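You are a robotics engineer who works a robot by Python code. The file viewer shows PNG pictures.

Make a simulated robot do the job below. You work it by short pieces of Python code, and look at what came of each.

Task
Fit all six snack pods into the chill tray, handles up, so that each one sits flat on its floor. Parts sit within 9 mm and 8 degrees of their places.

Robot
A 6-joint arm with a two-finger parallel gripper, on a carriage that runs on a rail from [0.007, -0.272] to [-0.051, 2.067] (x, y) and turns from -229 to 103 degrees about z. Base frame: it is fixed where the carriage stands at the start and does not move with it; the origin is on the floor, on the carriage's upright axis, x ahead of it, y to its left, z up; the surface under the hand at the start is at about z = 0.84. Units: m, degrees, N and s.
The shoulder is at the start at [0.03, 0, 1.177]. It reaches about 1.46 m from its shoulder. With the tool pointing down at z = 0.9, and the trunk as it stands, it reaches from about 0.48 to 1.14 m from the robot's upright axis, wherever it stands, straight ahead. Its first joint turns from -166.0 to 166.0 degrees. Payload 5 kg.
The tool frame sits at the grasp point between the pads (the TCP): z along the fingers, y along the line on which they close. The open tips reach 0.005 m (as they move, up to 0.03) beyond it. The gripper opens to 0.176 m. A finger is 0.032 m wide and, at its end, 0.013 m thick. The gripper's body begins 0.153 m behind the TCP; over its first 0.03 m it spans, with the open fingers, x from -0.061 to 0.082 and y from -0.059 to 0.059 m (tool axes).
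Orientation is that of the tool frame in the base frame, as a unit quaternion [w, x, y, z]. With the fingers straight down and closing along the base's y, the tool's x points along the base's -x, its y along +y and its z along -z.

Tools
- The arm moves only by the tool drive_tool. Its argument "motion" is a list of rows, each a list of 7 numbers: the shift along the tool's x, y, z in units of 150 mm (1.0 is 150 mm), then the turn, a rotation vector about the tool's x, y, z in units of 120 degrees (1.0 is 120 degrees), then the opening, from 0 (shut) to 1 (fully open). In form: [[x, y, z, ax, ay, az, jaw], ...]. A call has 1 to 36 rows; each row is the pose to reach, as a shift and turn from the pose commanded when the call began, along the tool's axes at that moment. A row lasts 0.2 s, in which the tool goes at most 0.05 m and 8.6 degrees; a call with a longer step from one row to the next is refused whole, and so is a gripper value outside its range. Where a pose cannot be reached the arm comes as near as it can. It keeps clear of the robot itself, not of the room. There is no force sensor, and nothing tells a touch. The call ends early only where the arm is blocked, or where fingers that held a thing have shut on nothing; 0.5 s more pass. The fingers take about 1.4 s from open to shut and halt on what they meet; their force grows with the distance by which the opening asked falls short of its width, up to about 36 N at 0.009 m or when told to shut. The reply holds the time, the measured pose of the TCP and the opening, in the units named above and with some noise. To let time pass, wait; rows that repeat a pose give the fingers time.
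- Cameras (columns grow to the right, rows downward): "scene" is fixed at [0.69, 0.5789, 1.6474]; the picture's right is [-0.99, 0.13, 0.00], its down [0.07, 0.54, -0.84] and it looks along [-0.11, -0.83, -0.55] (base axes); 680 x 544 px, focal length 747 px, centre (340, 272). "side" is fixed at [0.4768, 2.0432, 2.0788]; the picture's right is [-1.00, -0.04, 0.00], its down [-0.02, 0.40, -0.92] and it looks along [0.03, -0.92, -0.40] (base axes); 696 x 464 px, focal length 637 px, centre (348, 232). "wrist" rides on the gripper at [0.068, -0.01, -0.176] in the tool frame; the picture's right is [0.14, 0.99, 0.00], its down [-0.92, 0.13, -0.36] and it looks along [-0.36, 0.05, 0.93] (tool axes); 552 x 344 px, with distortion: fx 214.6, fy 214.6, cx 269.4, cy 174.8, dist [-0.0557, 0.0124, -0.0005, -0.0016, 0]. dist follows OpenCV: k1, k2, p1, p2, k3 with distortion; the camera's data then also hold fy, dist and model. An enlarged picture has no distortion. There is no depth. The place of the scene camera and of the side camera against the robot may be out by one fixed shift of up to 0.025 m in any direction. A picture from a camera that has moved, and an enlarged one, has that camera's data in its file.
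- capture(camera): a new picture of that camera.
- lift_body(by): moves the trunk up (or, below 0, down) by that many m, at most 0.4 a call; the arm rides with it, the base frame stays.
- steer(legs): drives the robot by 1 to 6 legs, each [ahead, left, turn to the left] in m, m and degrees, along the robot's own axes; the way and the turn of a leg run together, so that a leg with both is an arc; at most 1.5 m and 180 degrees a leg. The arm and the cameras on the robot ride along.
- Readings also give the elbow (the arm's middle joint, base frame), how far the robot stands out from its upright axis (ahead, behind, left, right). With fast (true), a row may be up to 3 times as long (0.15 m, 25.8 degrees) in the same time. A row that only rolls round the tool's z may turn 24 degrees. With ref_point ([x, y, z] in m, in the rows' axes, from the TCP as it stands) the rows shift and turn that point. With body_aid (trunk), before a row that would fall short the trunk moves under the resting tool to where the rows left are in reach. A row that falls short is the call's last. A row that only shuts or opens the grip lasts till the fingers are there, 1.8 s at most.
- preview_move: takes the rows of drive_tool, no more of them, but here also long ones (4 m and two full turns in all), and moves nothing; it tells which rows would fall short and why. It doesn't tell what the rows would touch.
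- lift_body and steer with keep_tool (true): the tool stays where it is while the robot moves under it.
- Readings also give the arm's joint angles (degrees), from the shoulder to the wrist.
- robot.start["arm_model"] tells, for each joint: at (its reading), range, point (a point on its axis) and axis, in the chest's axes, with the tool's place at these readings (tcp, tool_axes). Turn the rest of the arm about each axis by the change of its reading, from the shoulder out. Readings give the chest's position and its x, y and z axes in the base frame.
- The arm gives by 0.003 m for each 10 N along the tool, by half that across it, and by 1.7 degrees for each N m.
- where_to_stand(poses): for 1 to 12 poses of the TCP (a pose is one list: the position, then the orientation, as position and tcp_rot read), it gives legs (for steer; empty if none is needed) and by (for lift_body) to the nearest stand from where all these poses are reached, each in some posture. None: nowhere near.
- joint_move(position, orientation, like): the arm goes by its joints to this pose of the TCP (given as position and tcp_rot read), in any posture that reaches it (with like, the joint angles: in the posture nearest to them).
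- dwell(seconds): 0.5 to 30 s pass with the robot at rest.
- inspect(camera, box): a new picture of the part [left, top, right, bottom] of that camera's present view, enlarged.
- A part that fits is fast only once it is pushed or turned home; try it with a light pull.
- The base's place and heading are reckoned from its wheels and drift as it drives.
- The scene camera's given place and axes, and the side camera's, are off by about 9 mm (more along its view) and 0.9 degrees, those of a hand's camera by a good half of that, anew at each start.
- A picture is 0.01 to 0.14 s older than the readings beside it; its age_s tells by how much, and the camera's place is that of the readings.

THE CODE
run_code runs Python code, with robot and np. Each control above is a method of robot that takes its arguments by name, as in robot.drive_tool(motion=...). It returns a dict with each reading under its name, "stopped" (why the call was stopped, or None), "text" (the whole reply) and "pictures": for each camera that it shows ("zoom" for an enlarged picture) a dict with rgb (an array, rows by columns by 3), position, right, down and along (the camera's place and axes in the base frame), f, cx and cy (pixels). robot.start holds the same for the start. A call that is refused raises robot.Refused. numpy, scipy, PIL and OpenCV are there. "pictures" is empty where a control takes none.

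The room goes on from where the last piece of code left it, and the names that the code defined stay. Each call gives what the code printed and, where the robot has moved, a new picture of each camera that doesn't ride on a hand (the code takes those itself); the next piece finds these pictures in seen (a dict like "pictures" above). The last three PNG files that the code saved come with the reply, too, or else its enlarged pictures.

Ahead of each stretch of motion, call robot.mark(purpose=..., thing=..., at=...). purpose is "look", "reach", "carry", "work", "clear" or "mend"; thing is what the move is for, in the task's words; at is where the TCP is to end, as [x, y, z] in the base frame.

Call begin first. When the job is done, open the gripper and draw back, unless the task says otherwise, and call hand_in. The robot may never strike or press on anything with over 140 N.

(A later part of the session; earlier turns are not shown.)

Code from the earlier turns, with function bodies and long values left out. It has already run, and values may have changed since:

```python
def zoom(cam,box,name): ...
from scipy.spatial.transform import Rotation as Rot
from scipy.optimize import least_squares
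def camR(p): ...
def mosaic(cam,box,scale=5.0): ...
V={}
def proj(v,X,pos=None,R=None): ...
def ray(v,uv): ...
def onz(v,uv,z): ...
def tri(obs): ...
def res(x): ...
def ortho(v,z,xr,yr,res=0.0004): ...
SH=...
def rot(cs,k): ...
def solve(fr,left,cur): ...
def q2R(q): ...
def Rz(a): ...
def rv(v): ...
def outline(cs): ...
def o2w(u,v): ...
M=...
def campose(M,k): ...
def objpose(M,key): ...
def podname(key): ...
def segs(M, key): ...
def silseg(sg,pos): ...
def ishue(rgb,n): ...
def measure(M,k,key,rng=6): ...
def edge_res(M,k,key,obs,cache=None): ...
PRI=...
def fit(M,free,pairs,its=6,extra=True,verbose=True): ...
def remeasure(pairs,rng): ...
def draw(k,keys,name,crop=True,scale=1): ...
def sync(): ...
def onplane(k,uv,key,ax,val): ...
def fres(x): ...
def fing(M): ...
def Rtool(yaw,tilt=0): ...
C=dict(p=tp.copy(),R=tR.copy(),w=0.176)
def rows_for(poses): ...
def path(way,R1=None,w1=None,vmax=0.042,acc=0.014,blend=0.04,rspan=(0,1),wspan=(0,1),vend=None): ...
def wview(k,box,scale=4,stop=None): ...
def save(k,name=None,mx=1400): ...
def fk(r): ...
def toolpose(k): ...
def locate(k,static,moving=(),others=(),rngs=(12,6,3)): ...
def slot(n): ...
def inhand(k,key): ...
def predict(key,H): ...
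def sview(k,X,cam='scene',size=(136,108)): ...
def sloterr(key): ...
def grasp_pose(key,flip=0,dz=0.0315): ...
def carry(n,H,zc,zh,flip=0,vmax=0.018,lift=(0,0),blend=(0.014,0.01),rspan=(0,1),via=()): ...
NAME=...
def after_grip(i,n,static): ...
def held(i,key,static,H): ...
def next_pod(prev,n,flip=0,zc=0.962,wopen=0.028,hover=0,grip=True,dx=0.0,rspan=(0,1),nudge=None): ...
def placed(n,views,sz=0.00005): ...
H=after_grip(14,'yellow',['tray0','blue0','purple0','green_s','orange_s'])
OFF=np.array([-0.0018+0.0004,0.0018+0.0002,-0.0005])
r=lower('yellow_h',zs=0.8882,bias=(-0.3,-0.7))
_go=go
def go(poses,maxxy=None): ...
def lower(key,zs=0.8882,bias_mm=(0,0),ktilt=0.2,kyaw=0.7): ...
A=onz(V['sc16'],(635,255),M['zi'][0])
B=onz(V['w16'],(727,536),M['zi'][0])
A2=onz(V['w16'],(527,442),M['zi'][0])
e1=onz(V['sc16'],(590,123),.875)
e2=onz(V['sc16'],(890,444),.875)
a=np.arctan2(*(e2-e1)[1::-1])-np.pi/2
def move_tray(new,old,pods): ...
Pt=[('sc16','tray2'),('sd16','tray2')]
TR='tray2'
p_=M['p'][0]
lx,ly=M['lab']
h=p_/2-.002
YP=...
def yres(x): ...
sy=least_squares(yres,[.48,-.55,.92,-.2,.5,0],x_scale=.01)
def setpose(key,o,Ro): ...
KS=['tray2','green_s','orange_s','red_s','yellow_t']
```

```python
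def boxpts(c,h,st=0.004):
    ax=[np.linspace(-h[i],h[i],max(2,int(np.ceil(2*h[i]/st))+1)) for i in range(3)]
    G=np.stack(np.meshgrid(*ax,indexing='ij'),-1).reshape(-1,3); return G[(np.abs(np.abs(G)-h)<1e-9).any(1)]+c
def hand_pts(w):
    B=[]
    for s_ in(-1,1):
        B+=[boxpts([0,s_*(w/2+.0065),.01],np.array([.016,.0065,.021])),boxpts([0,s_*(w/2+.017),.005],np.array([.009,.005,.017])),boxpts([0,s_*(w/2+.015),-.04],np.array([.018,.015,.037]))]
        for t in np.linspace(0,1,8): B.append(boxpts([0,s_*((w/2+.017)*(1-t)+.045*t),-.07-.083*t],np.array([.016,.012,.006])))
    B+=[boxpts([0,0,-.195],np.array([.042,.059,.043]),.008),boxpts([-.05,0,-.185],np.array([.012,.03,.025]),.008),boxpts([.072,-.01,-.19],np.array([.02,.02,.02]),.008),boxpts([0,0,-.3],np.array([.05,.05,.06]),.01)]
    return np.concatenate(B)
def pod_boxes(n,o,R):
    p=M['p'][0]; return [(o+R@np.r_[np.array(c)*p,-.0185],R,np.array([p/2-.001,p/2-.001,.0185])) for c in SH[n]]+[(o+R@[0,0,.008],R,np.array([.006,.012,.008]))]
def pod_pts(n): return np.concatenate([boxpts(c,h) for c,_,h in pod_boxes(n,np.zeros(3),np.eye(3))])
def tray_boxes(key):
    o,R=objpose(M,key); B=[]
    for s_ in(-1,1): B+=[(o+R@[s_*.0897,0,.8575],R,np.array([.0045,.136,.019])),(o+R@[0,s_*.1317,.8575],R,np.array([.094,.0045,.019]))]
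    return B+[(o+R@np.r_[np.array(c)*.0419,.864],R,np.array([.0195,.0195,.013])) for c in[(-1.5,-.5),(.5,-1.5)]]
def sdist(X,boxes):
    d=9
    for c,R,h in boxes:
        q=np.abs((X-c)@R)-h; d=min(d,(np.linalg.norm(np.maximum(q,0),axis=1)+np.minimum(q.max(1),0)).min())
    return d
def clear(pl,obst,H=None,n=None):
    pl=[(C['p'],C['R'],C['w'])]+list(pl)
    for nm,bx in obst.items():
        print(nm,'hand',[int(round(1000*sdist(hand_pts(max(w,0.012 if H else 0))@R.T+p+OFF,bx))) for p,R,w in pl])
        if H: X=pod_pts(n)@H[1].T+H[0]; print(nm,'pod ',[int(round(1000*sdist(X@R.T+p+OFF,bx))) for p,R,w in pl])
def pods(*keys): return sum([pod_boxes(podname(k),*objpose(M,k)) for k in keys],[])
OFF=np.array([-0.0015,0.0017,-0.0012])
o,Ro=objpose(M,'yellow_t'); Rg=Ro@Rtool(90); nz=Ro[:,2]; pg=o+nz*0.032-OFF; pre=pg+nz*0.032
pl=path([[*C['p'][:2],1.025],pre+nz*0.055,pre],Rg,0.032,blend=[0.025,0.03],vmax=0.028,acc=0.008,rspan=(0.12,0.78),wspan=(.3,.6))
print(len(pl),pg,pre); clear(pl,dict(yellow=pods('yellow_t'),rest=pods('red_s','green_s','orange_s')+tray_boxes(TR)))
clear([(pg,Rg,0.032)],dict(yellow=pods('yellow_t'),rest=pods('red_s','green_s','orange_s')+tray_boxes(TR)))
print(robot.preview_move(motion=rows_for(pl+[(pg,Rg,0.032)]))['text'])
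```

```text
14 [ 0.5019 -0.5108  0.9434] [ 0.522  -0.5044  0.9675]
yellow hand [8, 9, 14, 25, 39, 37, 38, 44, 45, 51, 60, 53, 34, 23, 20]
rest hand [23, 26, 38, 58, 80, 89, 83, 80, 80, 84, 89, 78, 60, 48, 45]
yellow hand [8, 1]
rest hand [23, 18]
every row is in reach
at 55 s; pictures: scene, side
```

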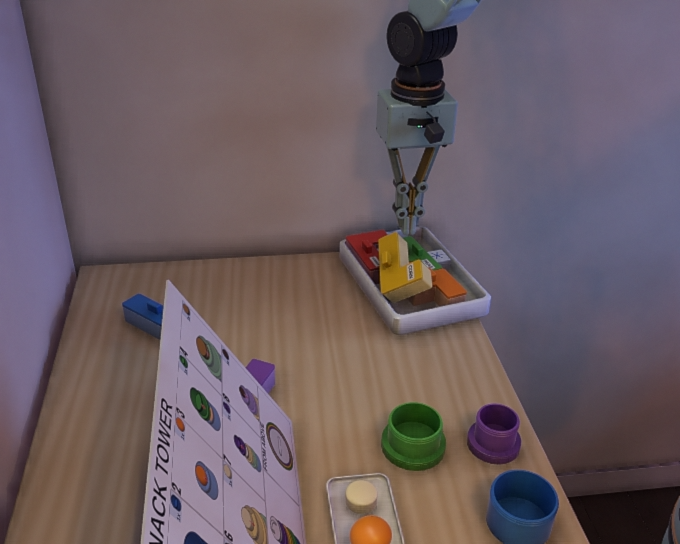

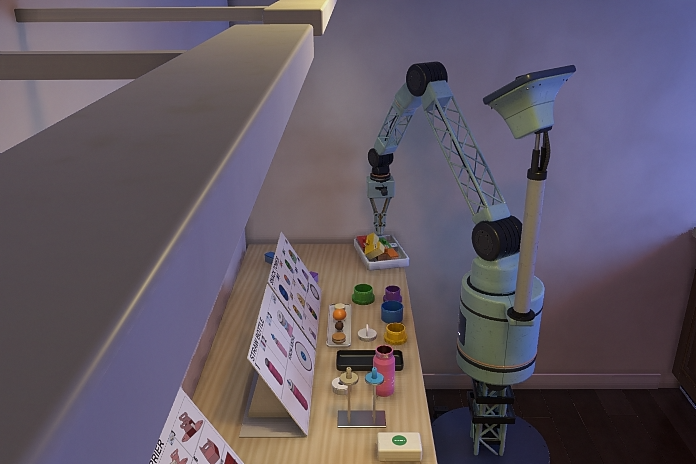

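```python
robot.mark(purpose='mend',thing=NAME['yellow'],at=[float(x) for x in pg])
r=go(pl,maxxy=0.18)
wview('w17',[60,0,520,290],3); V['sc17']=mosaic('scene',[310,190,510,350],5)
locate('w17',['tray2','green_s','orange_s','red_s'],['yellow_t'],['sc17'],rngs=(16,10,6,3))
draw('w17',KS,'d0.png');draw('sc17',KS,'d1.png')
```

```text
t 58.2 stopped None pos [0.5225, -0.5046, 0.9668] err mm [ 0.5378 -0.2092 -0.6553] rot err deg [ 0.06  0.25 -0.04] w 0.0321 [32.0, 48.4, 0.0, 96.1, -32.7, 68.5, 91.5] [0.0003, -0.0003, 1.1775]
cam in cmd tool - CT (mm) [-0.0153  0.8051  0.814 ] rot deg [0.0415 0.2171 0.1083]
n 233 median|r| 0.193 >3: 0
{('w17', 'tray2'): 24, ('w17', 'green_s'): 18, ('w17', 'orange_s'): 24, ('w17', 'red_s'): 10, ('w17', 'yellow_t'): 85, ('sc17', 'yellow_t'): 60}
e_w17 [ 0.      0.0029 -0.0015 -0.0044 -0.0026  0.0001] sd [0.0004 0.0006 0.0004 0.0011 0.0014 0.0016]
tool-cmd mm [ 0.23  1.83 -2.09] deg [-0.21  0.07  0.11]
yellow_t [ 0.4804 -0.5154 -0.2145  0.9182 -0.2179  0.6824] sd [0.0001 0.0002 0.0016 0.0002 0.0019 0.0035]
  in tool mm [-0.18 -1.91 64.31] deg [ 0.36 -0.06  0.02]
at 58 s; pictures: scene, side, d0.png, d1.png
```

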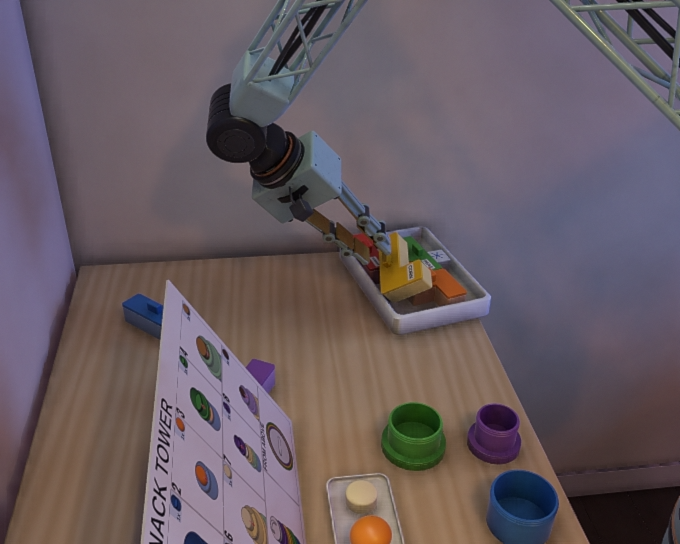

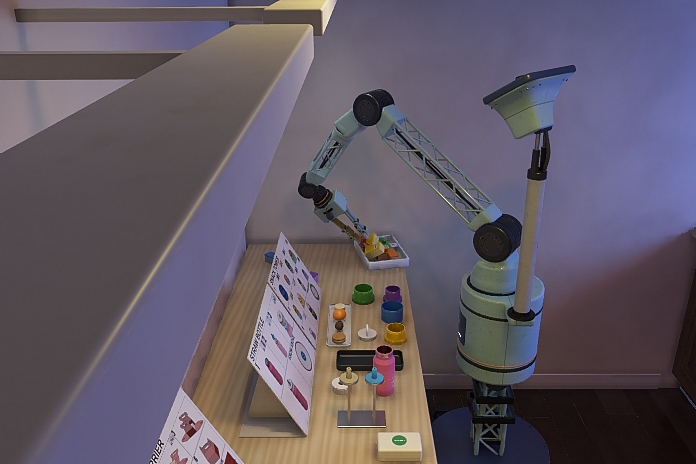

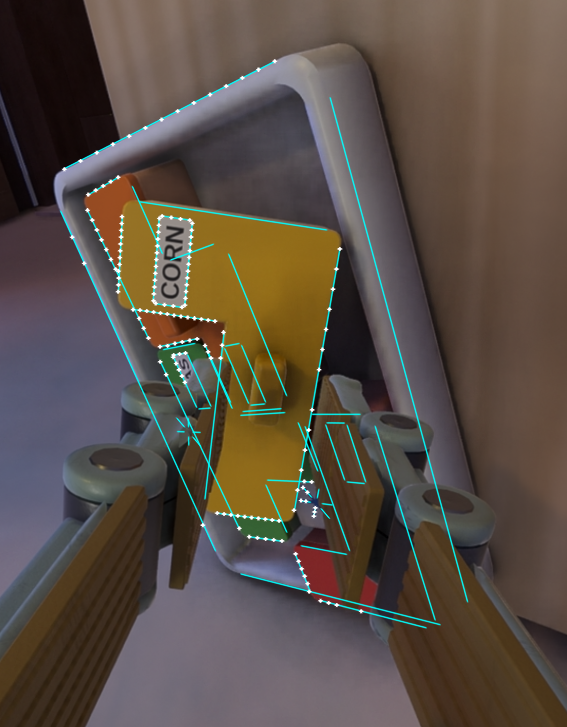

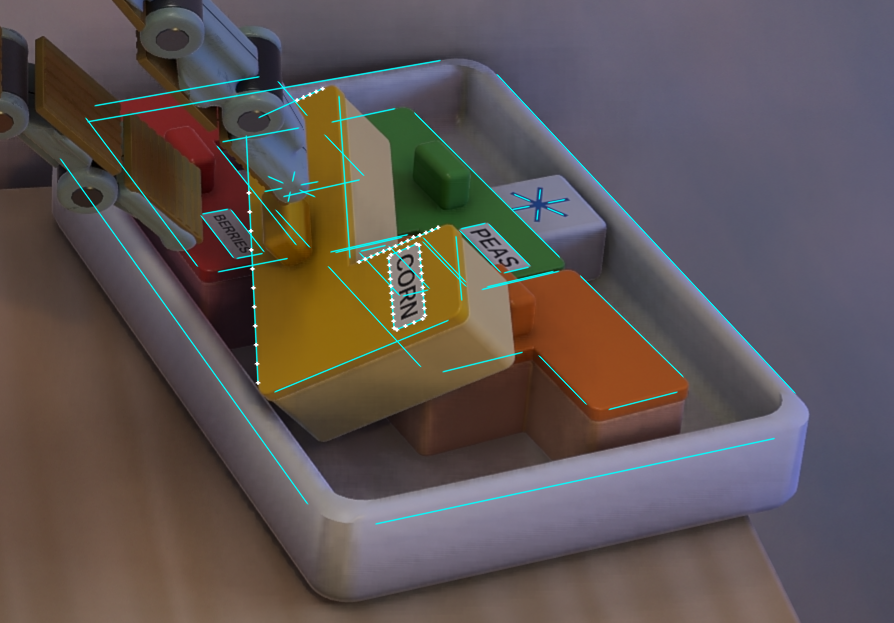

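```python
pg=C['p']+C['R']@np.array([0,-0.0014,0.0320])
pl=path([pg],acc=0.005); pl.append((pg,C['R'],0.0))
r=go(pl,maxxy=0.03)
wview('w18',[60,0,520,290],3); V['sc18']=mosaic('scene',[310,190,510,350],5)
locate('w18',['tray2','green_s','orange_s','red_s'],['yellow_t'],['sc18'],rngs=(16,10,6,3))
H=inhand('w18','yellow_t')
draw('w18',['tray2','yellow_t'],'d0.png')
c,a=slot('yellow'); Rg=Rz(a)@H[1].T; OFF=np.array([-0.0015,0.0017,-0.0012])
ph=np.r_[c+Rz(a)[:2,:2]@[-0.001,0],0.893+0.037]-Rg@H[0]-OFF
pl=path([C['p']+[0,0,.068],[*ph[:2],1.01],ph],Rg,blend=[.015,.015],vmax=0.012,acc=0.005,rspan=(0.22,0.75)); print(len(pl),ph)
clear(pl,dict(rest=pods('red_s','green_s','orange_s'),tray=tray_boxes(TR)),H,'yellow')
print(robot.preview_move(motion=rows_for(pl))['text'])
```

```text
t 60.1 stopped None pos [0.502, -0.5102, 0.9442] err mm [1.1663 0.2458 0.0446] rot err deg [ 0.07  0.04 -0.  ] w 0.012 [33.1, 49.3, 0.0, 98.4, -34.1, 65.6, 92.8] [0.0003, -0.0004, 1.1775]
cam in cmd tool - CT (mm) [1.6232 1.4513 1.3345] rot deg [-0.018   0.3096  0.034 ]
n 202 median|r| 0.192 >3: 0
{('w18', 'tray2'): 16, ('w18', 'green_s'): 14, ('w18', 'orange_s'): 25, ('w18', 'red_s'): 3, ('w18', 'yellow_t'): 81, ('sc18', 'yellow_t'): 51}
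e_w18 [ 0.0002  0.002  -0.0009 -0.0018 -0.0027  0.0022] sd [0.0004 0.0005 0.0003 0.0012 0.0015 0.0016]
tool-cmd mm [ 0.64  2.31 -2.72] deg [-0.12  0.15  0.16]
yellow_t [ 0.4809 -0.5155 -0.2082  0.9178 -0.2231  0.7078] sd [0.0002 0.0002 0.0032 0.0002 0.0024 0.0038]
  in tool mm [-0.93 -0.33 32.18] deg [-0.26  1.22  0.33]
15 [ 0.474  -0.4828  0.9634]
rest hand [26, 28, 34, 43, 54, 64, 75, 86, 91, 88, 80, 70, 60, 50, 44, 43]
rest pod  [1, 2, 6, 14, 22, 33, 39, 44, 48, 45, 34, 22, 14, 12, 7, 5]
tray hand [28, 30, 36, 45, 57, 69, 81, 93, 97, 99, 95, 85, 73, 63, 57, 55]
tray pod  [3, 4, 8, 14, 22, 28, 38, 50, 56, 58, 56, 46, 34, 25, 19, 17]
every row is in reach
at 60 s; pictures: scene, side, d0.png
```

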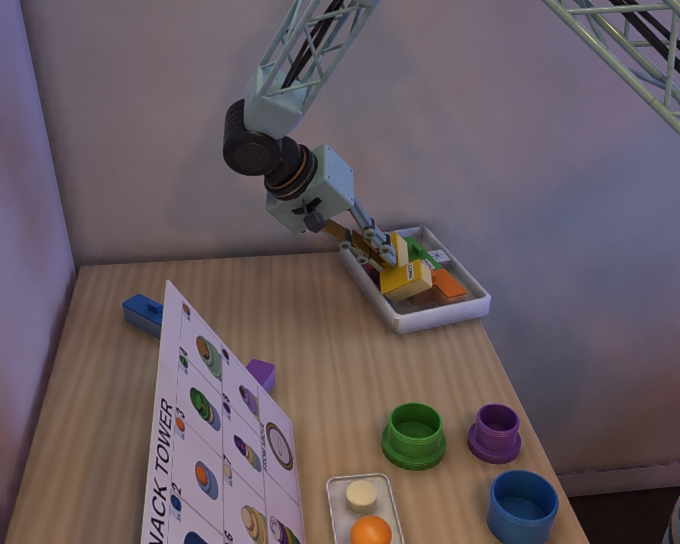

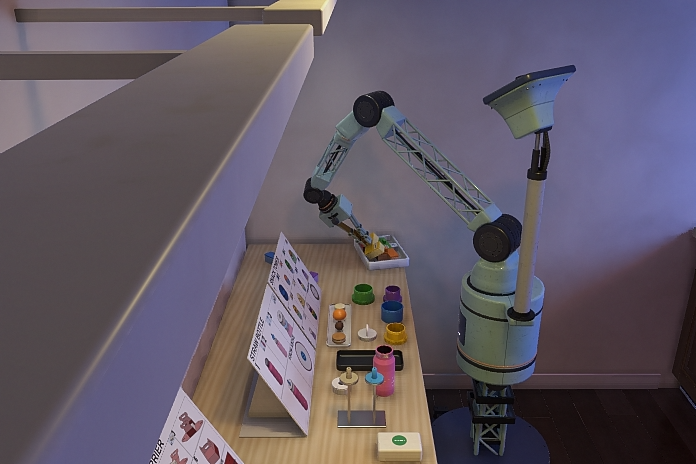

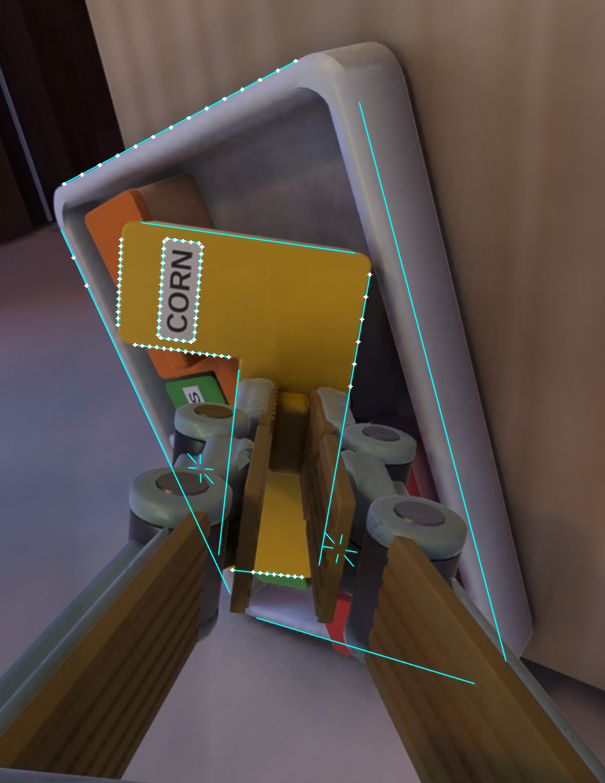

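```python
H=(H[0],Rtool(90).T@rv(np.radians([-0.1,0.2,0.1]))); Rg=Rz(a)@H[1].T
ph=np.r_[c+Rz(a)[:2,:2]@[-0.001,0],0.893+0.037]-Rg@H[0]-OFF
pl=path([C['p']+[0,0,.06],[*ph[:2],1.0],ph],Rg,blend=[.015,.015],vmax=0.009,acc=0.004,rspan=(0.22,0.75)); print(len(pl),ph)
clear(pl,dict(rest=pods('red_s','green_s','orange_s')),H,'yellow')
robot.mark(purpose='mend',thing=NAME['yellow'],at=[float(ph[0]),float(ph[1]),0.922])
r=go(pl,maxxy=0.05)
if not r['stopped']:
    held(19,'yellow_h',['tray2','green_s','orange_s','red_s'],H)
    locate('w19',[],['tray2','green_s','orange_s','red_s','yellow_h'],['sc19'],rngs=(5,3))
    for k_ in('green_s','orange_s','red_s','yellow_h'): sloterr(k_)
```

```text
17 [ 0.4745 -0.4825  0.9634]
rest hand [26, 28, 32, 39, 47, 55, 63, 71, 79, 82, 83, 78, 72, 65, 56, 49, 44, 43]
rest pod  [1, 2, 4, 11, 17, 24, 31, 33, 37, 40, 37, 31, 22, 16, 12, 10, 6, 5]
t 64.0 stopped None pos [0.4744, -0.4833, 0.9626] err mm [-0.1019 -0.7637 -0.7823] rot err deg [ 0.18  0.21 -0.27] w 0.012 [47.4, 33.8, 0.0, 118.5, 0.3, 27.9, 28.6] [0.0003, -0.0004, 1.1775]
cam in cmd tool - CT (mm) [-1.7153 -1.0686  2.5582] rot deg [-0.0021  0.271  -0.355 ]
n 145 median|r| 0.183 >3: 0
{('w19', 'tray2'): 24, ('w19', 'green_s'): 39, ('w19', 'orange_s'): 37, ('w19', 'red_s'): 39}
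e_w19 [0.0013 0.0029 0.0015 0.0001 0.0012 0.0003] sd [0.0006 0.0006 0.0006 0.0024 0.0019 0.0011]
tool-cmd mm [-0.72  0.85 -1.23] deg [ 0.    0.34 -0.34]
by hand pose: yellow_h err top mm [-0.64 -0.97] bottom [-0.85 -0.91] yaw deg -0.34 top z 0.93 tilt [0.01 0.34]
n 139 median|r| 0.252 >3: 0
{('w19', 'yellow_h'): 78, ('sc19', 'yellow_h'): 55} [0.0001 0.0001 0.0026 0.0001 0.0021 0.0022]
yellow_h err top mm [-0.71 -0.82] bottom [-1.07 -0.78] yaw deg -0.28 top z 0.9298 tilt [-0.08  0.56]
n 395 median|r| 0.135 >3: 0
{('w19', 'tray2'): 24, ('sc19', 'tray2'): 17, ('w19', 'green_s'): 39, ('sc19', 'green_s'): 29, ('w19', 'orange_s'): 37, ('sc19', 'orange_s'): 28, ('w19', 'red_s'): 39, ('sc19', 'red_s'): 22, ('w19', 'yellow_h'): 78, ('sc19', 'yellow_h'): 55}
e_w19 [ 0.0007  0.0027  0.0012 -0.0002 -0.0004  0.001 ] sd [0.0006 0.0007 0.0004 0.0015 0.0021 0.0011]
tool-cmd mm [-0.96  0.64 -1.48] deg [-0.01  0.25 -0.3 ]
tray2 [ 0.4282 -0.5575  0.2466] sd [0.0002 0.0003 0.0037]
  in tool mm [-65.28 -61.17 961.79] deg [-0.15 -0.04  0.51]
green_s [ 0.4129 -0.5866  0.3015  0.8887] sd [0.0002 0.0004 0.0024 0.0003]
  in tool mm [-87.68 -83.54  73.01] deg [-0.15 -0.04  3.66]
orange_s [ 0.4075 -0.5011  0.304   0.8888] sd [0.0001 0.0004 0.0018 0.0003]
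  in tool mm [ -3.26 -68.59  73.16] deg [-0.15 -0.04  3.8 ]
red_s [ 0.5052 -0.6042  0.2509  0.889 ] sd [0.0002 0.0006 0.0029 0.0004]
  in tool mm [-126.51    2.     72.58] deg [-0.15 -0.04  0.76]
yellow_h [ 0.4734 -0.4826  0.2409  0.9294 -0.0119  0.0205] sd [0.0002 0.0005 0.0032 0.0003 0.0039 0.0042]
  in tool mm [-0.74 -0.33 32.54] deg [-0.53  1.26  0.18]
green_s err top mm [-0.96 -3.53] bottom [-0.96 -3.53] yaw deg 3.14 top z 0.8887 tilt []
orange_s err top mm [-6.19 -2.99] bottom [-6.19 -2.99] yaw deg 3.29 top z 0.8888 tilt []
red_s err top mm [ 0.49 -1.26] bottom [ 0.49 -1.26] yaw deg 0.25 top z 0.889 tilt []
yellow_h err top mm [-0.68 -1.18] bottom [-1.52 -1.42] yaw deg -0.33 top z 0.9294 tilt [-0.68  1.18]
at 64 s; pictures: scene, side, d0.png, d1.png
```

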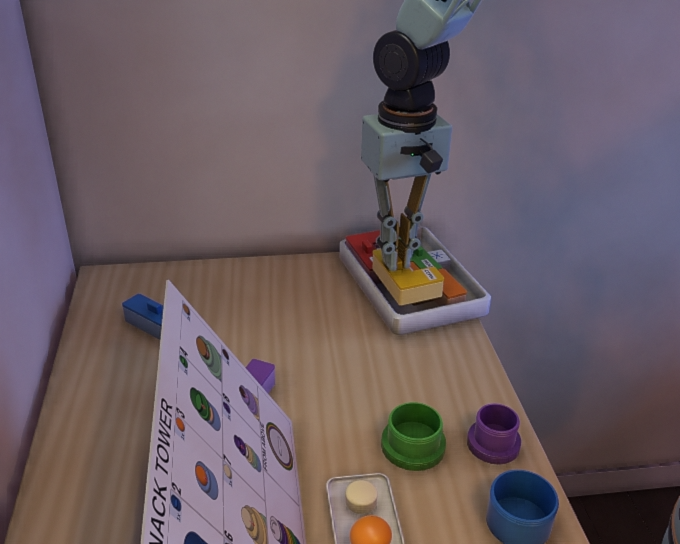

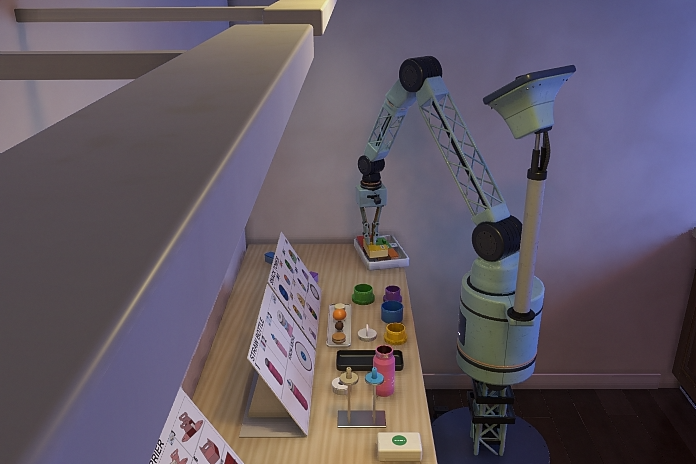

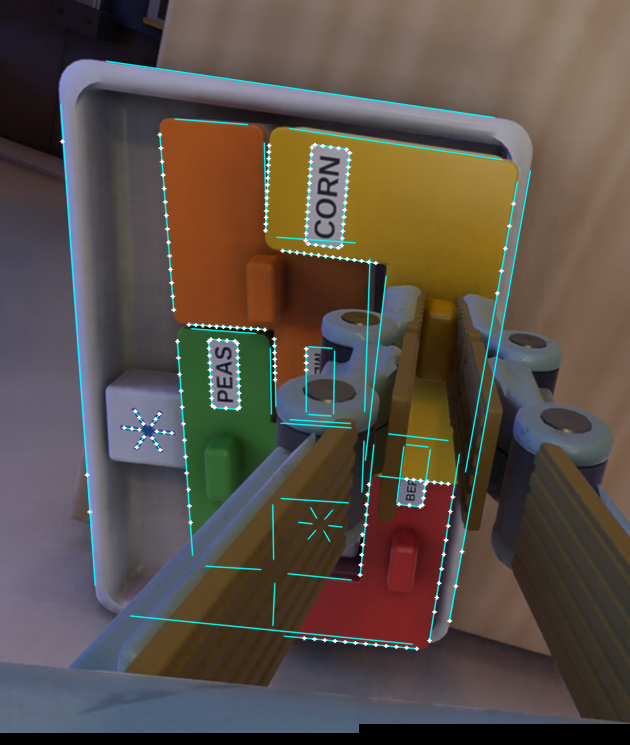

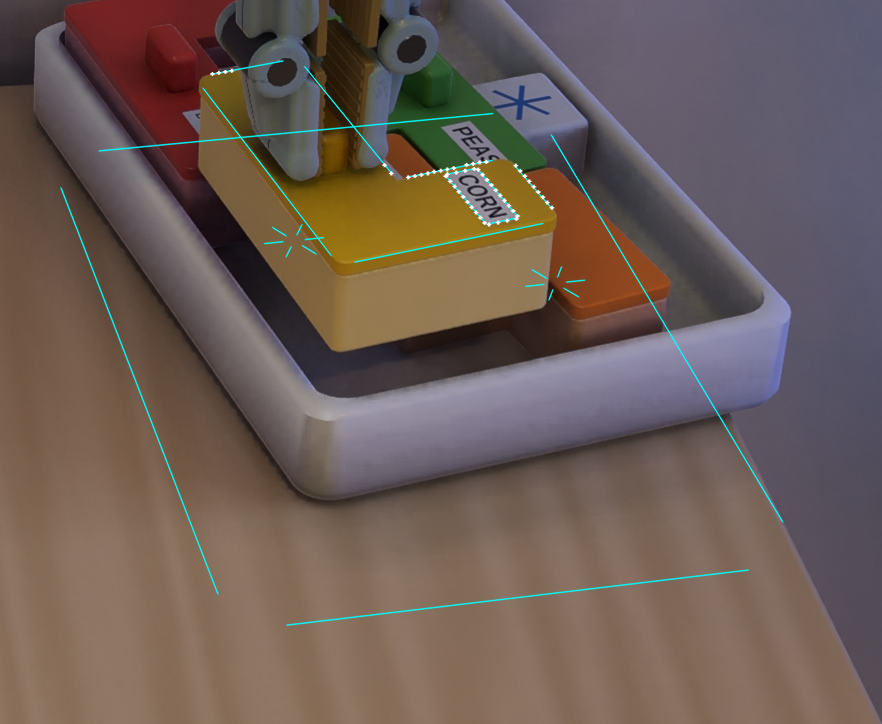

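```python
H=inhand('w19','yellow_h')
r=lower('yellow_h',zs=0.8883,bias_mm=(-1.0,-0.5),ktilt=0.75)
def full(i,key,H,others,static=(),box=[300,200,510,385]):
    k='w%d'%i; ks='sc%d'%i; wview(k,[60,0,520,290],3); V[ks]=mosaic('scene',box,5)
    M['e_'+k][:]=[-.0005,.002,0,-.001,-.001,-.001]
    if key: predict(key,H)
    locate(k,list(static),[TR]+others+([key] if key else []),[ks],rngs=(12,8,5,3))
    for k_ in others+([key] if key else []): sloterr(k_)
    draw(k,[TR]+others+([key] if key else []),'d0.png'); draw(ks,[TR]+others+([key] if key else []),'d1.png')
full(20,'yellow_p',H,['green_s','orange_s','red_s'])
```

```text
yellow_h err top mm [-0.68 -1.18] bottom [-1.52 -1.42] yaw deg -0.33 top z 0.9294 tilt [-0.68  1.18]
t 66.0 stopped None pos [0.4731, -0.4821, 0.923] err mm [-0.5338  0.079   0.6871] rot err deg [ 0.12  0.   -0.02] w 0.012 [48.0, 37.0, 0.0, 119.7, 3.4, 23.2, 24.7] [0.0003, -0.0005, 1.1775]
cam in cmd tool - CT (mm) [-0.4642 -0.2356  1.4111] rot deg [0.0404 0.0223 0.0008]
n 435 median|r| 0.151 >3: 0
{('w20', 'tray2'): 26, ('sc20', 'tray2'): 19, ('w20', 'green_s'): 43, ('sc20', 'green_s'): 34, ('w20', 'orange_s'): 40, ('sc20', 'orange_s'): 31, ('w20', 'red_s'): 47, ('sc20', 'red_s'): 31, ('w20', 'yellow_p'): 80, ('sc20', 'yellow_p'): 57}
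e_w20 [-0.0003  0.0025  0.0005 -0.0043  0.0004 -0.0001] sd [0.0007 0.0007 0.0004 0.0021 0.0025 0.0009]
tool-cmd mm [-0.56  1.36 -0.68] deg [-0.21  0.04 -0.01]
tray2 [ 0.4281 -0.5575  0.2473] sd [0.0001 0.0002 0.0025]
  in tool mm [-66.49 -79.8  920.07] deg [-0.19  1.09  0.03]
green_s [ 0.4129 -0.5864  0.3006  0.8888] sd [0.0002 0.0004 0.0024 0.0003]
  in tool mm [-87.78 -84.77  30.91] deg [-0.16  1.09  3.08]
orange_s [ 0.4076 -0.5008  0.3049  0.8889] sd [0.0001 0.0004 0.0018 0.0003]
  in tool mm [ -3.45 -68.98  31.39] deg [-0.16  1.09  3.33]
red_s [ 0.5053 -0.6039  0.252   0.8892] sd [0.0001 0.0006 0.0021 0.0004]
  in tool mm [-127.29    0.61   32.05] deg [-0.19  1.09  0.29]
yellow_p [ 0.4735 -0.4814  0.2491  0.8893 -0.0033 -0.0035] sd [0.0002 0.0005 0.0031 0.0003 0.0037 0.0041]
  in tool mm [-0.79 -0.35 32.36] deg [-0.42  0.94  0.13]
green_s err top mm [-0.89 -3.32] bottom [-0.89 -3.32] yaw deg 3.05 top z 0.8888 tilt []
orange_s err top mm [-5.99 -2.73] bottom [-5.99 -2.73] yaw deg 3.3 top z 0.8889 tilt []
red_s err top mm [ 0.74 -1.01] bottom [ 0.74 -1.01] yaw deg 0.27 top z 0.8892 tilt []
yellow_p err top mm [-0.16 -0.11] bottom [-0.06 -0.26] yaw deg 0.1 top z 0.8893 tilt [-0.19 -0.2 ]
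at 66 s; pictures: scene, side, d0.png, d1.png
```

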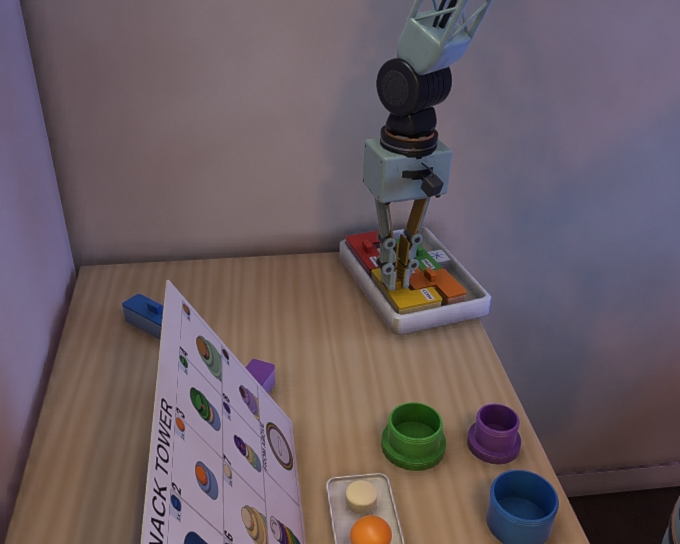

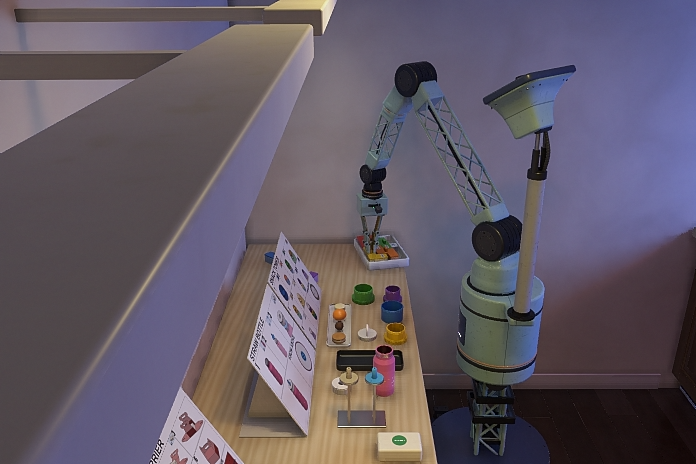

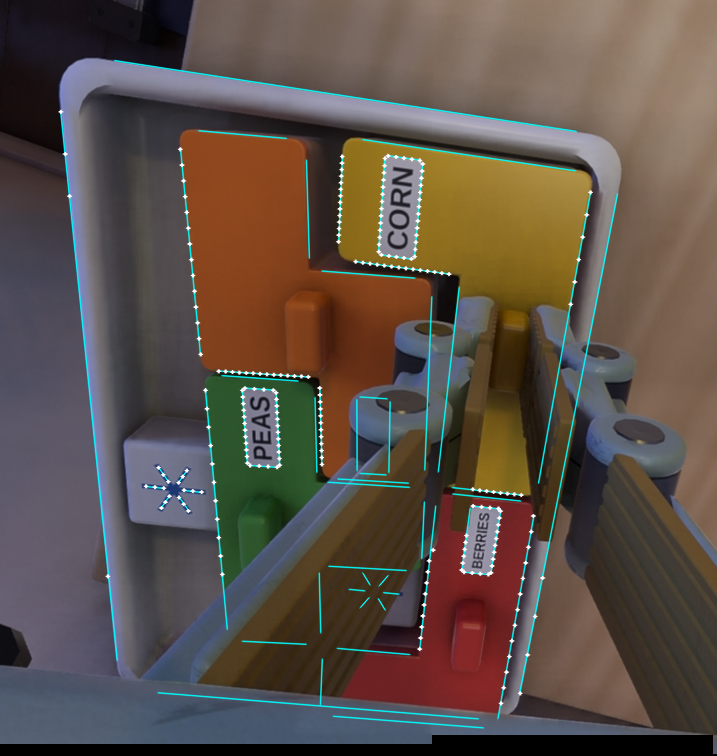

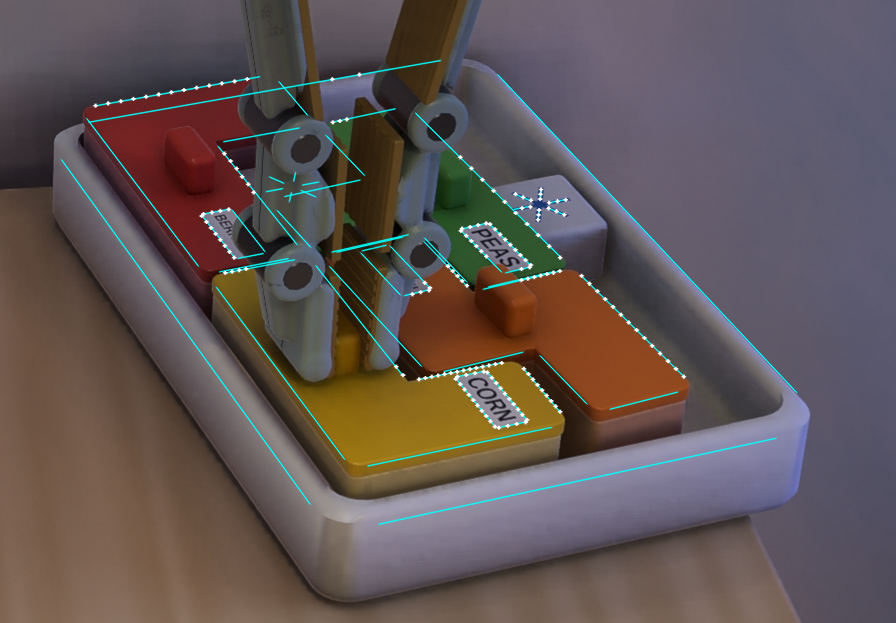

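```python
H=inhand('w20','yellow_p')
T0=M['tray0']; goal=T0[:2]+Rz(T0[2])[:2,:2]@(np.array([1.5,1.5])*M['p'][0]+0.003)
dxy=goal-M['yellow_p'][:2]; da=T0[2]-M['yellow_p'][2]; print(dxy,np.degrees(da))
pend=C['p']+np.r_[dxy,0]; Rend=Rz(da)@C['R']
robot.mark(purpose='mend',thing='chill tray',at=[float(x) for x in pend])
pl=path([C['p']+np.r_[dxy*.25,0]],Rz(da*.25)@C['R'],vmax=0.006,acc=0.002); print(len(pl),pl[-1][0])
r=go(pl,maxxy=0.03)
def guess_tray(new,pods_,play=0.0025):
    global TR
    predict('tmp',H); a=M['tmp'][2]; M[new]=np.r_[M['tmp'][:2]-Rz(a)[:2,:2]@(np.array([1.5,1.5])*M['p'][0]+play),a]
    V['sct']=mosaic('scene',[300,200,510,385],5); Pt=[('sct',new)]; PRI[new]=(M[new].copy(),np.array([.003,.003,.03]))
    for rng in(20,12,6,3): remeasure(Pt,rng); fit(M,[new],Pt,extra=False,verbose=rng==3)
    move_tray(new,TR,pods_); TR=new; print(new,M[new])
guess_tray('tray3',['green','orange','red'])
full(21,'yellow_p',H,['green_s','orange_s','red_s'])
```

```text
[0.0336 0.1055] -9.071512561889083
8 [ 0.482  -0.4558  0.9223]
t 67.8 stopped None pos [0.4813, -0.4589, 0.9224] err mm [-0.7371 -3.0977  0.0871] rot err deg [-0.79  0.32  0.87] w 0.012 [45.7, 36.3, 0.0, 121.6, 1.5, 21.5, 30.1] [0.0003, -0.0005, 1.1775]
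n 23 median|r| 0.235 >3: 0
tray3 [ 0.4333 -0.5358  0.233 ]
cam in cmd tool - CT (mm) [-0.8379 -0.8482  0.4958] rot deg [-0.8126  0.2997  0.7971]
n 430 median|r| 0.159 >3: 3
{('w21', 'tray3'): 28, ('sc21', 'tray3'): 20, ('w21', 'green_s'): 41, ('sc21', 'green_s'): 35, ('w21', 'orange_s'): 42, ('sc21', 'orange_s'): 29, ('w21', 'red_s'): 44, ('sc21', 'red_s'): 27, ('w21', 'yellow_p'): 80, ('sc21', 'yellow_p'): 57}
e_w21 [-0.0005  0.0021 -0.0009 -0.0009  0.0006  0.0005] sd [0.0006 0.0007 0.0004 0.0021 0.0023 0.0009]
tool-cmd mm [-1.25 -1.16 -0.66] deg [-0.86  0.33  0.83]
tray3 [ 0.4333 -0.5358  0.234 ] sd [0.0001 0.0002 0.0023]
  in tool mm [-60.14 -74.48 921.28] deg [0.39 0.67 0.69]
green_s [ 0.4177 -0.5645  0.2875  0.8888] sd [0.0002 0.0004 0.0023 0.0003]
  in tool mm [-90.75 -85.59  32.43] deg [0.41 0.66 3.76]
orange_s [ 0.4135 -0.479   0.292   0.8889] sd [0.0001 0.0004 0.0018 0.0003]
  in tool mm [ -6.42 -70.87  32.01] deg [0.41 0.66 4.02]
red_s [ 0.5092 -0.5834  0.2303  0.8891] sd [0.0001 0.0005 0.0023 0.0003]
  in tool mm [-129.34   -0.5    33.39] deg [0.39 0.67 0.48]
yellow_p [ 0.4811 -0.458   0.2339  0.8893 -0.0117  0.0025] sd [0.0002 0.0004 0.0031 0.0003 0.0038 0.0042]
  in tool mm [-0.86 -0.35 32.34] deg [-0.23  0.96  0.69]
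green_s err top mm [-0.86 -3.36] bottom [-0.86 -3.36] yaw deg 3.07 top z 0.8888 tilt []
orange_s err top mm [-6.06 -2.95] bottom [-6.06 -2.95] yaw deg 3.33 top z 0.8889 tilt []
red_s err top mm [ 0.02 -1.11] bottom [ 0.02 -1.11] yaw deg -0.21 top z 0.8891 tilt []
yellow_p err top mm [1.71 1.75] bottom [1.52 1.35] yaw deg -0.0 top z 0.8893 tilt [-0.67  0.14]
at 68 s; pictures: scene, side, d0.png, d1.png
```

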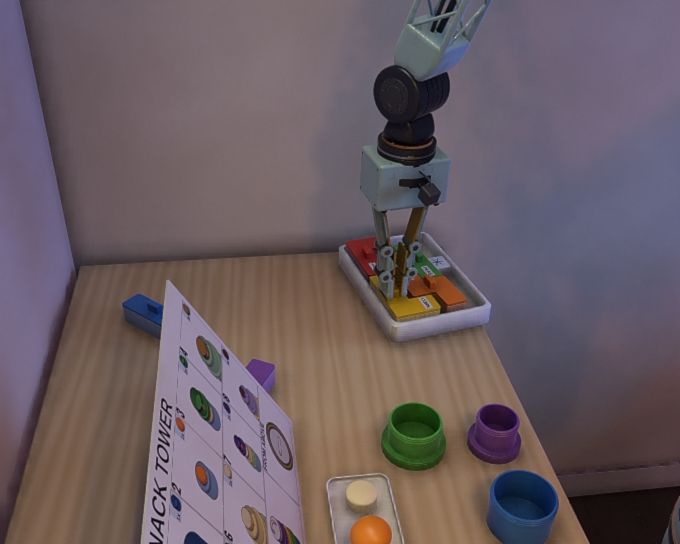

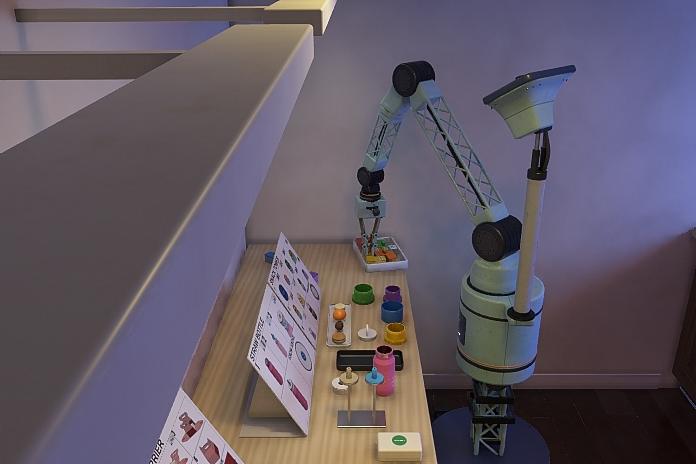

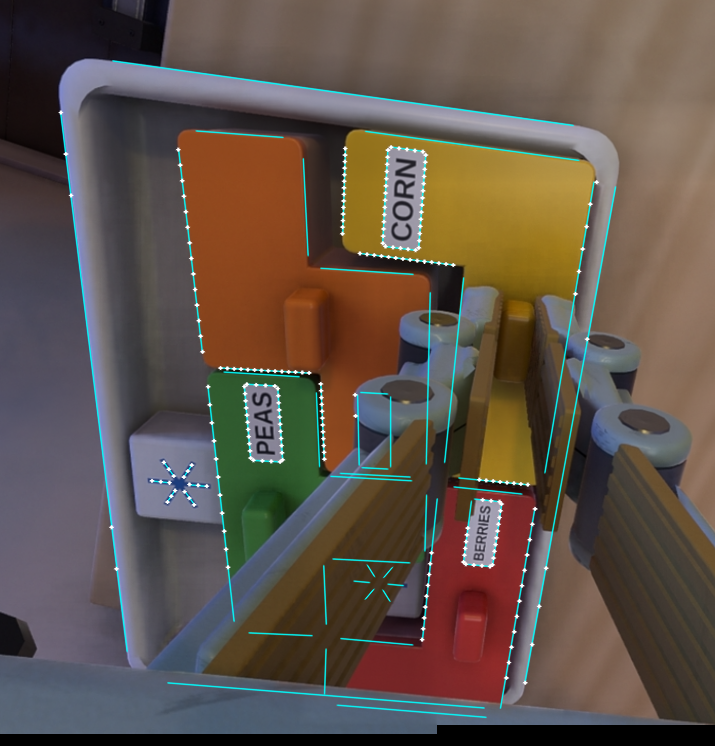

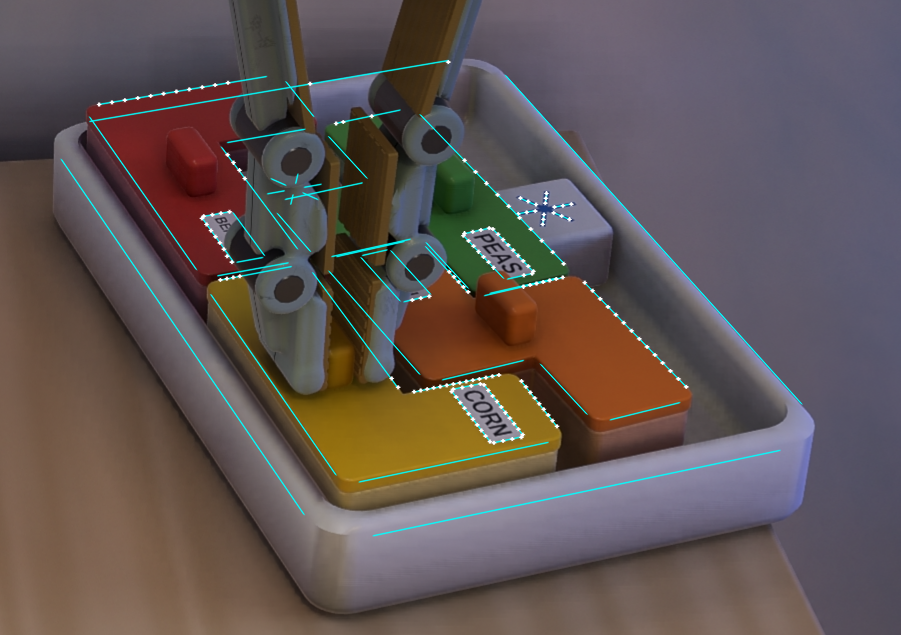

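```python
pl=path([pend+[-.001,.001,0]],Rz(np.radians(-1.2))@Rend,vmax=0.008,acc=0.003); print(len(pl),pl[-1][0])
r=go(pl,maxxy=0.09)
guess_tray('tray4',['green','orange','red'],play=0.003)
full(22,'yellow_p',H,['green_s','orange_s','red_s'],static=['purple0'])
print('tray vs start',(M[TR]-M['tray0'])*[1000,1000,57.3])
```

```text
14 [ 0.5062 -0.3757  0.9223]
t 70.9 stopped None pos [0.5051, -0.3792, 0.9226] err mm [-1.1472 -3.5279  0.2871] rot err deg [-0.6   0.33  0.9 ] w 0.012 [38.7, 34.8, 0.0, 126.1, 1.1, 18.4, 45.3] [0.0002, -0.0007, 1.1775]
n 33 median|r| 0.118 >3: 0
tray4 [ 0.4474 -0.4497  0.0963]
cam in cmd tool - CT (mm) [-1.4518 -0.5465  0.4979] rot deg [-0.7678  0.4164  1.018 ]
n 511 median|r| 0.124 >3: 0
{('w22', 'purple0'): 57, ('w22', 'tray4'): 33, ('sc22', 'tray4'): 31, ('w22', 'green_s'): 41, ('sc22', 'green_s'): 43, ('w22', 'orange_s'): 40, ('sc22', 'orange_s'): 40, ('w22', 'red_s'): 45, ('sc22', 'red_s'): 18, ('w22', 'yellow_p'): 79, ('sc22', 'yellow_p'): 57}
e_w22 [-0.0008  0.0009 -0.0009  0.0002 -0.0004 -0.0008] sd [0.0003 0.0004 0.0002 0.0014 0.0009 0.0005]
tool-cmd mm [-1.28 -2.55 -0.66] deg [-0.76  0.4   0.97]
tray4 [ 0.4473 -0.4496  0.0969] sd [0.0001 0.0002 0.0016]
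  in tool mm [-60.73 -75.15 921.15] deg [0.35 0.72 0.7 ]
green_s [ 0.4279 -0.4761  0.1514  0.8887] sd [0.0001 0.0003 0.0015 0.0002]
  in tool mm [-90.77 -85.48  32.38] deg [0.37 0.71 3.82]
orange_s [ 0.4353 -0.3909  0.1561  0.8887] sd [0.0001 0.0003 0.0013 0.0002]
  in tool mm [ -6.54 -70.87  32.07] deg [0.37 0.71 4.09]
red_s [ 0.5157 -0.5077  0.0944  0.8888] sd [0.0001 0.0003 0.0017 0.0002]
  in tool mm [-129.72   -0.68   33.64] deg [0.35 0.72 0.55]
yellow_p [ 0.5051 -0.3793  0.0969  0.8891 -0.01    0.0033] sd [0.0001 0.0002 0.0025 0.0002 0.0035 0.0049]
  in tool mm [-0.94 -0.37 32.57] deg [-0.21  0.97  0.7 ]
green_s err top mm [-0.96 -3.51] bottom [-0.96 -3.51] yaw deg 3.12 top z 0.8887 tilt []
orange_s err top mm [-6.27 -3.21] bottom [-6.27 -3.21] yaw deg 3.39 top z 0.8887 tilt []
red_s err top mm [-0.38 -1.63] bottom [-0.38 -1.63] yaw deg -0.15 top z 0.8888 tilt []
yellow_p err top mm [1.5  1.54] bottom [1.34 1.18] yaw deg -0.0 top z 0.8891 tilt [-0.57  0.19]
tray vs start [-0.2055 -2.2063  0.3557]
at 71 s; pictures: scene, side, d0.png, d1.png
```

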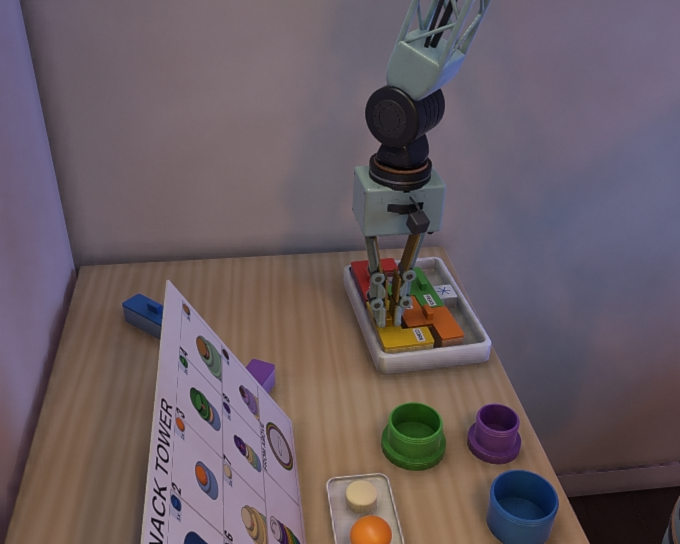

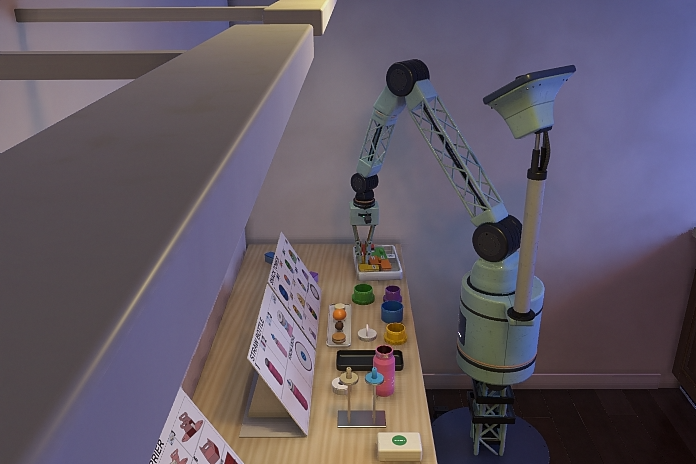

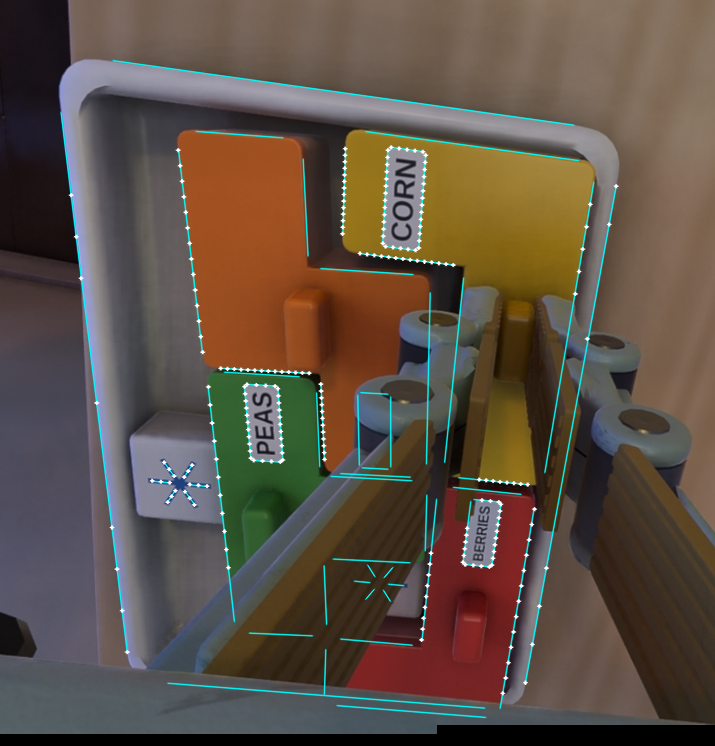

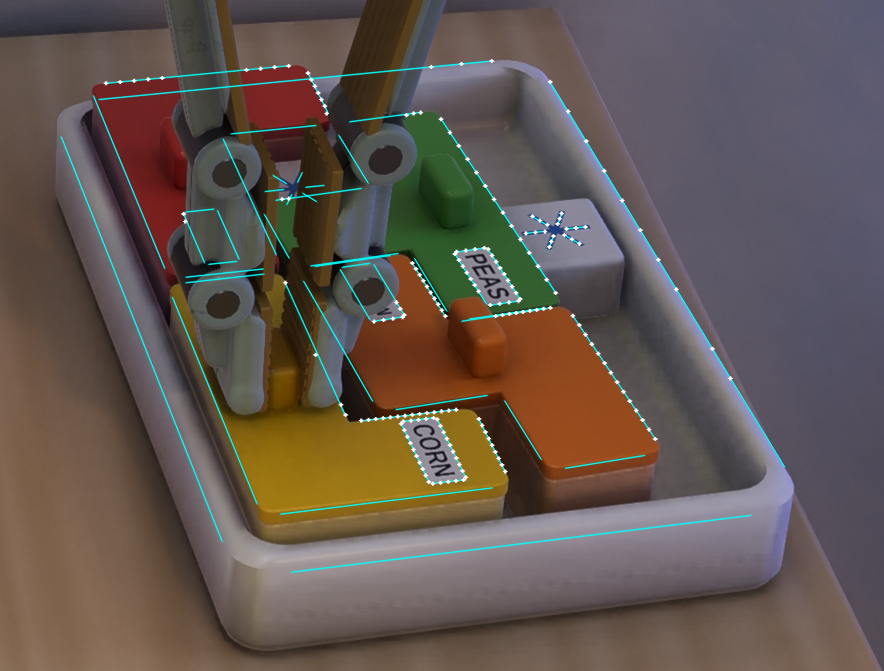

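```python
def grasp_pose(key,flip=0,dz=0.0316):
    g=M[key]; R=Rtool(90+flip+np.degrees(g[2])); return objpose(M,key)[0]-R@np.array([0,-0.0003,dz])-OFF,R
def release(prev,dp=None,dyaw=0):
    p0=C['p']+(0 if dp is None else np.array(dp)); R0=Rz(np.radians(dyaw))@C['R']; w0=0.024
    robot.mark(purpose='clear',thing=NAME[prev],at=[float(p0[0]),float(p0[1]),float(p0[2]+0.024)])
    pl=[] if dp is None else [(p0,R0,0.0)]*2
    return go(pl+[(p0,R0,w0)]+[(p0+[0,0,z_],R0,w0) for z_ in (.005,.017,.024)],maxxy=0.006)
OFF=np.array([-0.0016,0.0017,-0.0007])
r=release('yellow',[-0.0002,-0.004,0],1.4)
M['yellow_s']=np.r_[M['yellow_p'][:3],0.8887]
pg,Rg=grasp_pose('orange_s')
pl=path([[*pg[:2],0.95],pg],Rg,0.028,blend=0.01,vmax=0.02,acc=0.006); print(len(pl),pg)
clear(pl,dict(pods=pods('red_s','green_s','orange_s','yellow_s')))
robot.mark(purpose='mend',thing=NAME['orange'],at=[float(x) for x in pg])
r=go(pl+[(pg,Rg,0.0)],maxxy=0.08)
full(23,None,None,['green_s','orange_s','red_s','yellow_s'],static=['purple0'])
H=inhand('w23','orange_s')
```

```text
t 72.7 stopped None pos [0.5053, -0.3789, 0.9474] err mm [-0.7472  0.7721  1.0871] rot err deg [-0.1  -0.14 -0.09] w 0.0239 [39.2, 32.7, 0.0, 125.7, 3.3, 20.7, 42.6] [0.0002, -0.0003, 1.1775]
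9 [ 0.4372 -0.3926  0.921 ]
pods hand [11, 11, 11, 11, 12, 13, 10, 7, 3, 1]
t 75.4 stopped None pos [0.4372, -0.393, 0.9201] err mm [-0.0274 -0.4456 -0.923 ] rot err deg [ 0.25 -0.06 -0.19] w 0.0117 [44.0, 33.5, 0.0, 130.9, 0.7, 15.7, 36.5] [0.0003, -0.0004, 1.1775]
cam in cmd tool - CT (mm) [-0.5494  1.1537  1.523 ] rot deg [ 0.0818  0.0155 -0.1842]
n 421 median|r| 0.121 >3: 0
{('w23', 'purple0'): 5, ('w23', 'tray4'): 43, ('sc23', 'tray4'): 21, ('w23', 'green_s'): 43, ('sc23', 'green_s'): 20, ('w23', 'orange_s'): 34, ('sc23', 'orange_s'): 42, ('w23', 'red_s'): 3, ('sc23', 'red_s'): 58, ('w23', 'yellow_s'): 47, ('sc23', 'yellow_s'): 80}
e_w23 [-0.0015  0.0017 -0.0002 -0.002  -0.0009 -0.0012] sd [0.0003 0.0004 0.0003 0.0017 0.0011 0.001 ]
tool-cmd mm [-0.41  1.1  -1.66] deg [-0.03 -0.04 -0.25]
tray4 [ 0.4473 -0.4497  0.0961] sd [0.0001 0.0001 0.0015]
  in tool mm [-58.55   1.12 919.4 ] deg [ 0.04  0.03 -3.19]
green_s [ 0.4281 -0.476   0.1504  0.8888] sd [0.0002 0.0005 0.0018 0.0004]
  in tool mm [-82.2  -21.43  30.57] deg [ 0.04  0.03 -0.08]
orange_s [ 0.4363 -0.3903  0.151   0.889 ] sd [0.0001 0.0003 0.0013 0.0002]
  in tool mm [ 1.2  -0.34 30.38] deg [ 0.04  0.03 -0.04]
red_s [ 0.5156 -0.5076  0.095   0.8888] sd [0.0001 0.0005 0.0015 0.0003]
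  in tool mm [-126.74   60.34   30.63] deg [ 0.04  0.03 -3.25]
yellow_s [ 0.5051 -0.3793  0.0949  0.889 ] sd [0.0001 0.0002 0.0011 0.0002]
  in tool mm [ 1.72 69.33 30.36] deg [ 0.04  0.03 -3.26]
green_s err top mm [-0.76 -3.4 ] bottom [-0.76 -3.4 ] yaw deg 3.11 top z 0.8888 tilt []
orange_s err top mm [-5.28 -2.7 ] bottom [-5.28 -2.7 ] yaw deg 3.15 top z 0.889 tilt []
red_s err top mm [-0.38 -1.45] bottom [-0.38 -1.45] yaw deg -0.06 top z 0.8888 tilt []
yellow_s err top mm [1.45 1.7 ] bottom [1.45 1.7 ] yaw deg -0.07 top z 0.889 tilt []
at 75 s; pictures: scene, side, d0.png, d1.png
```

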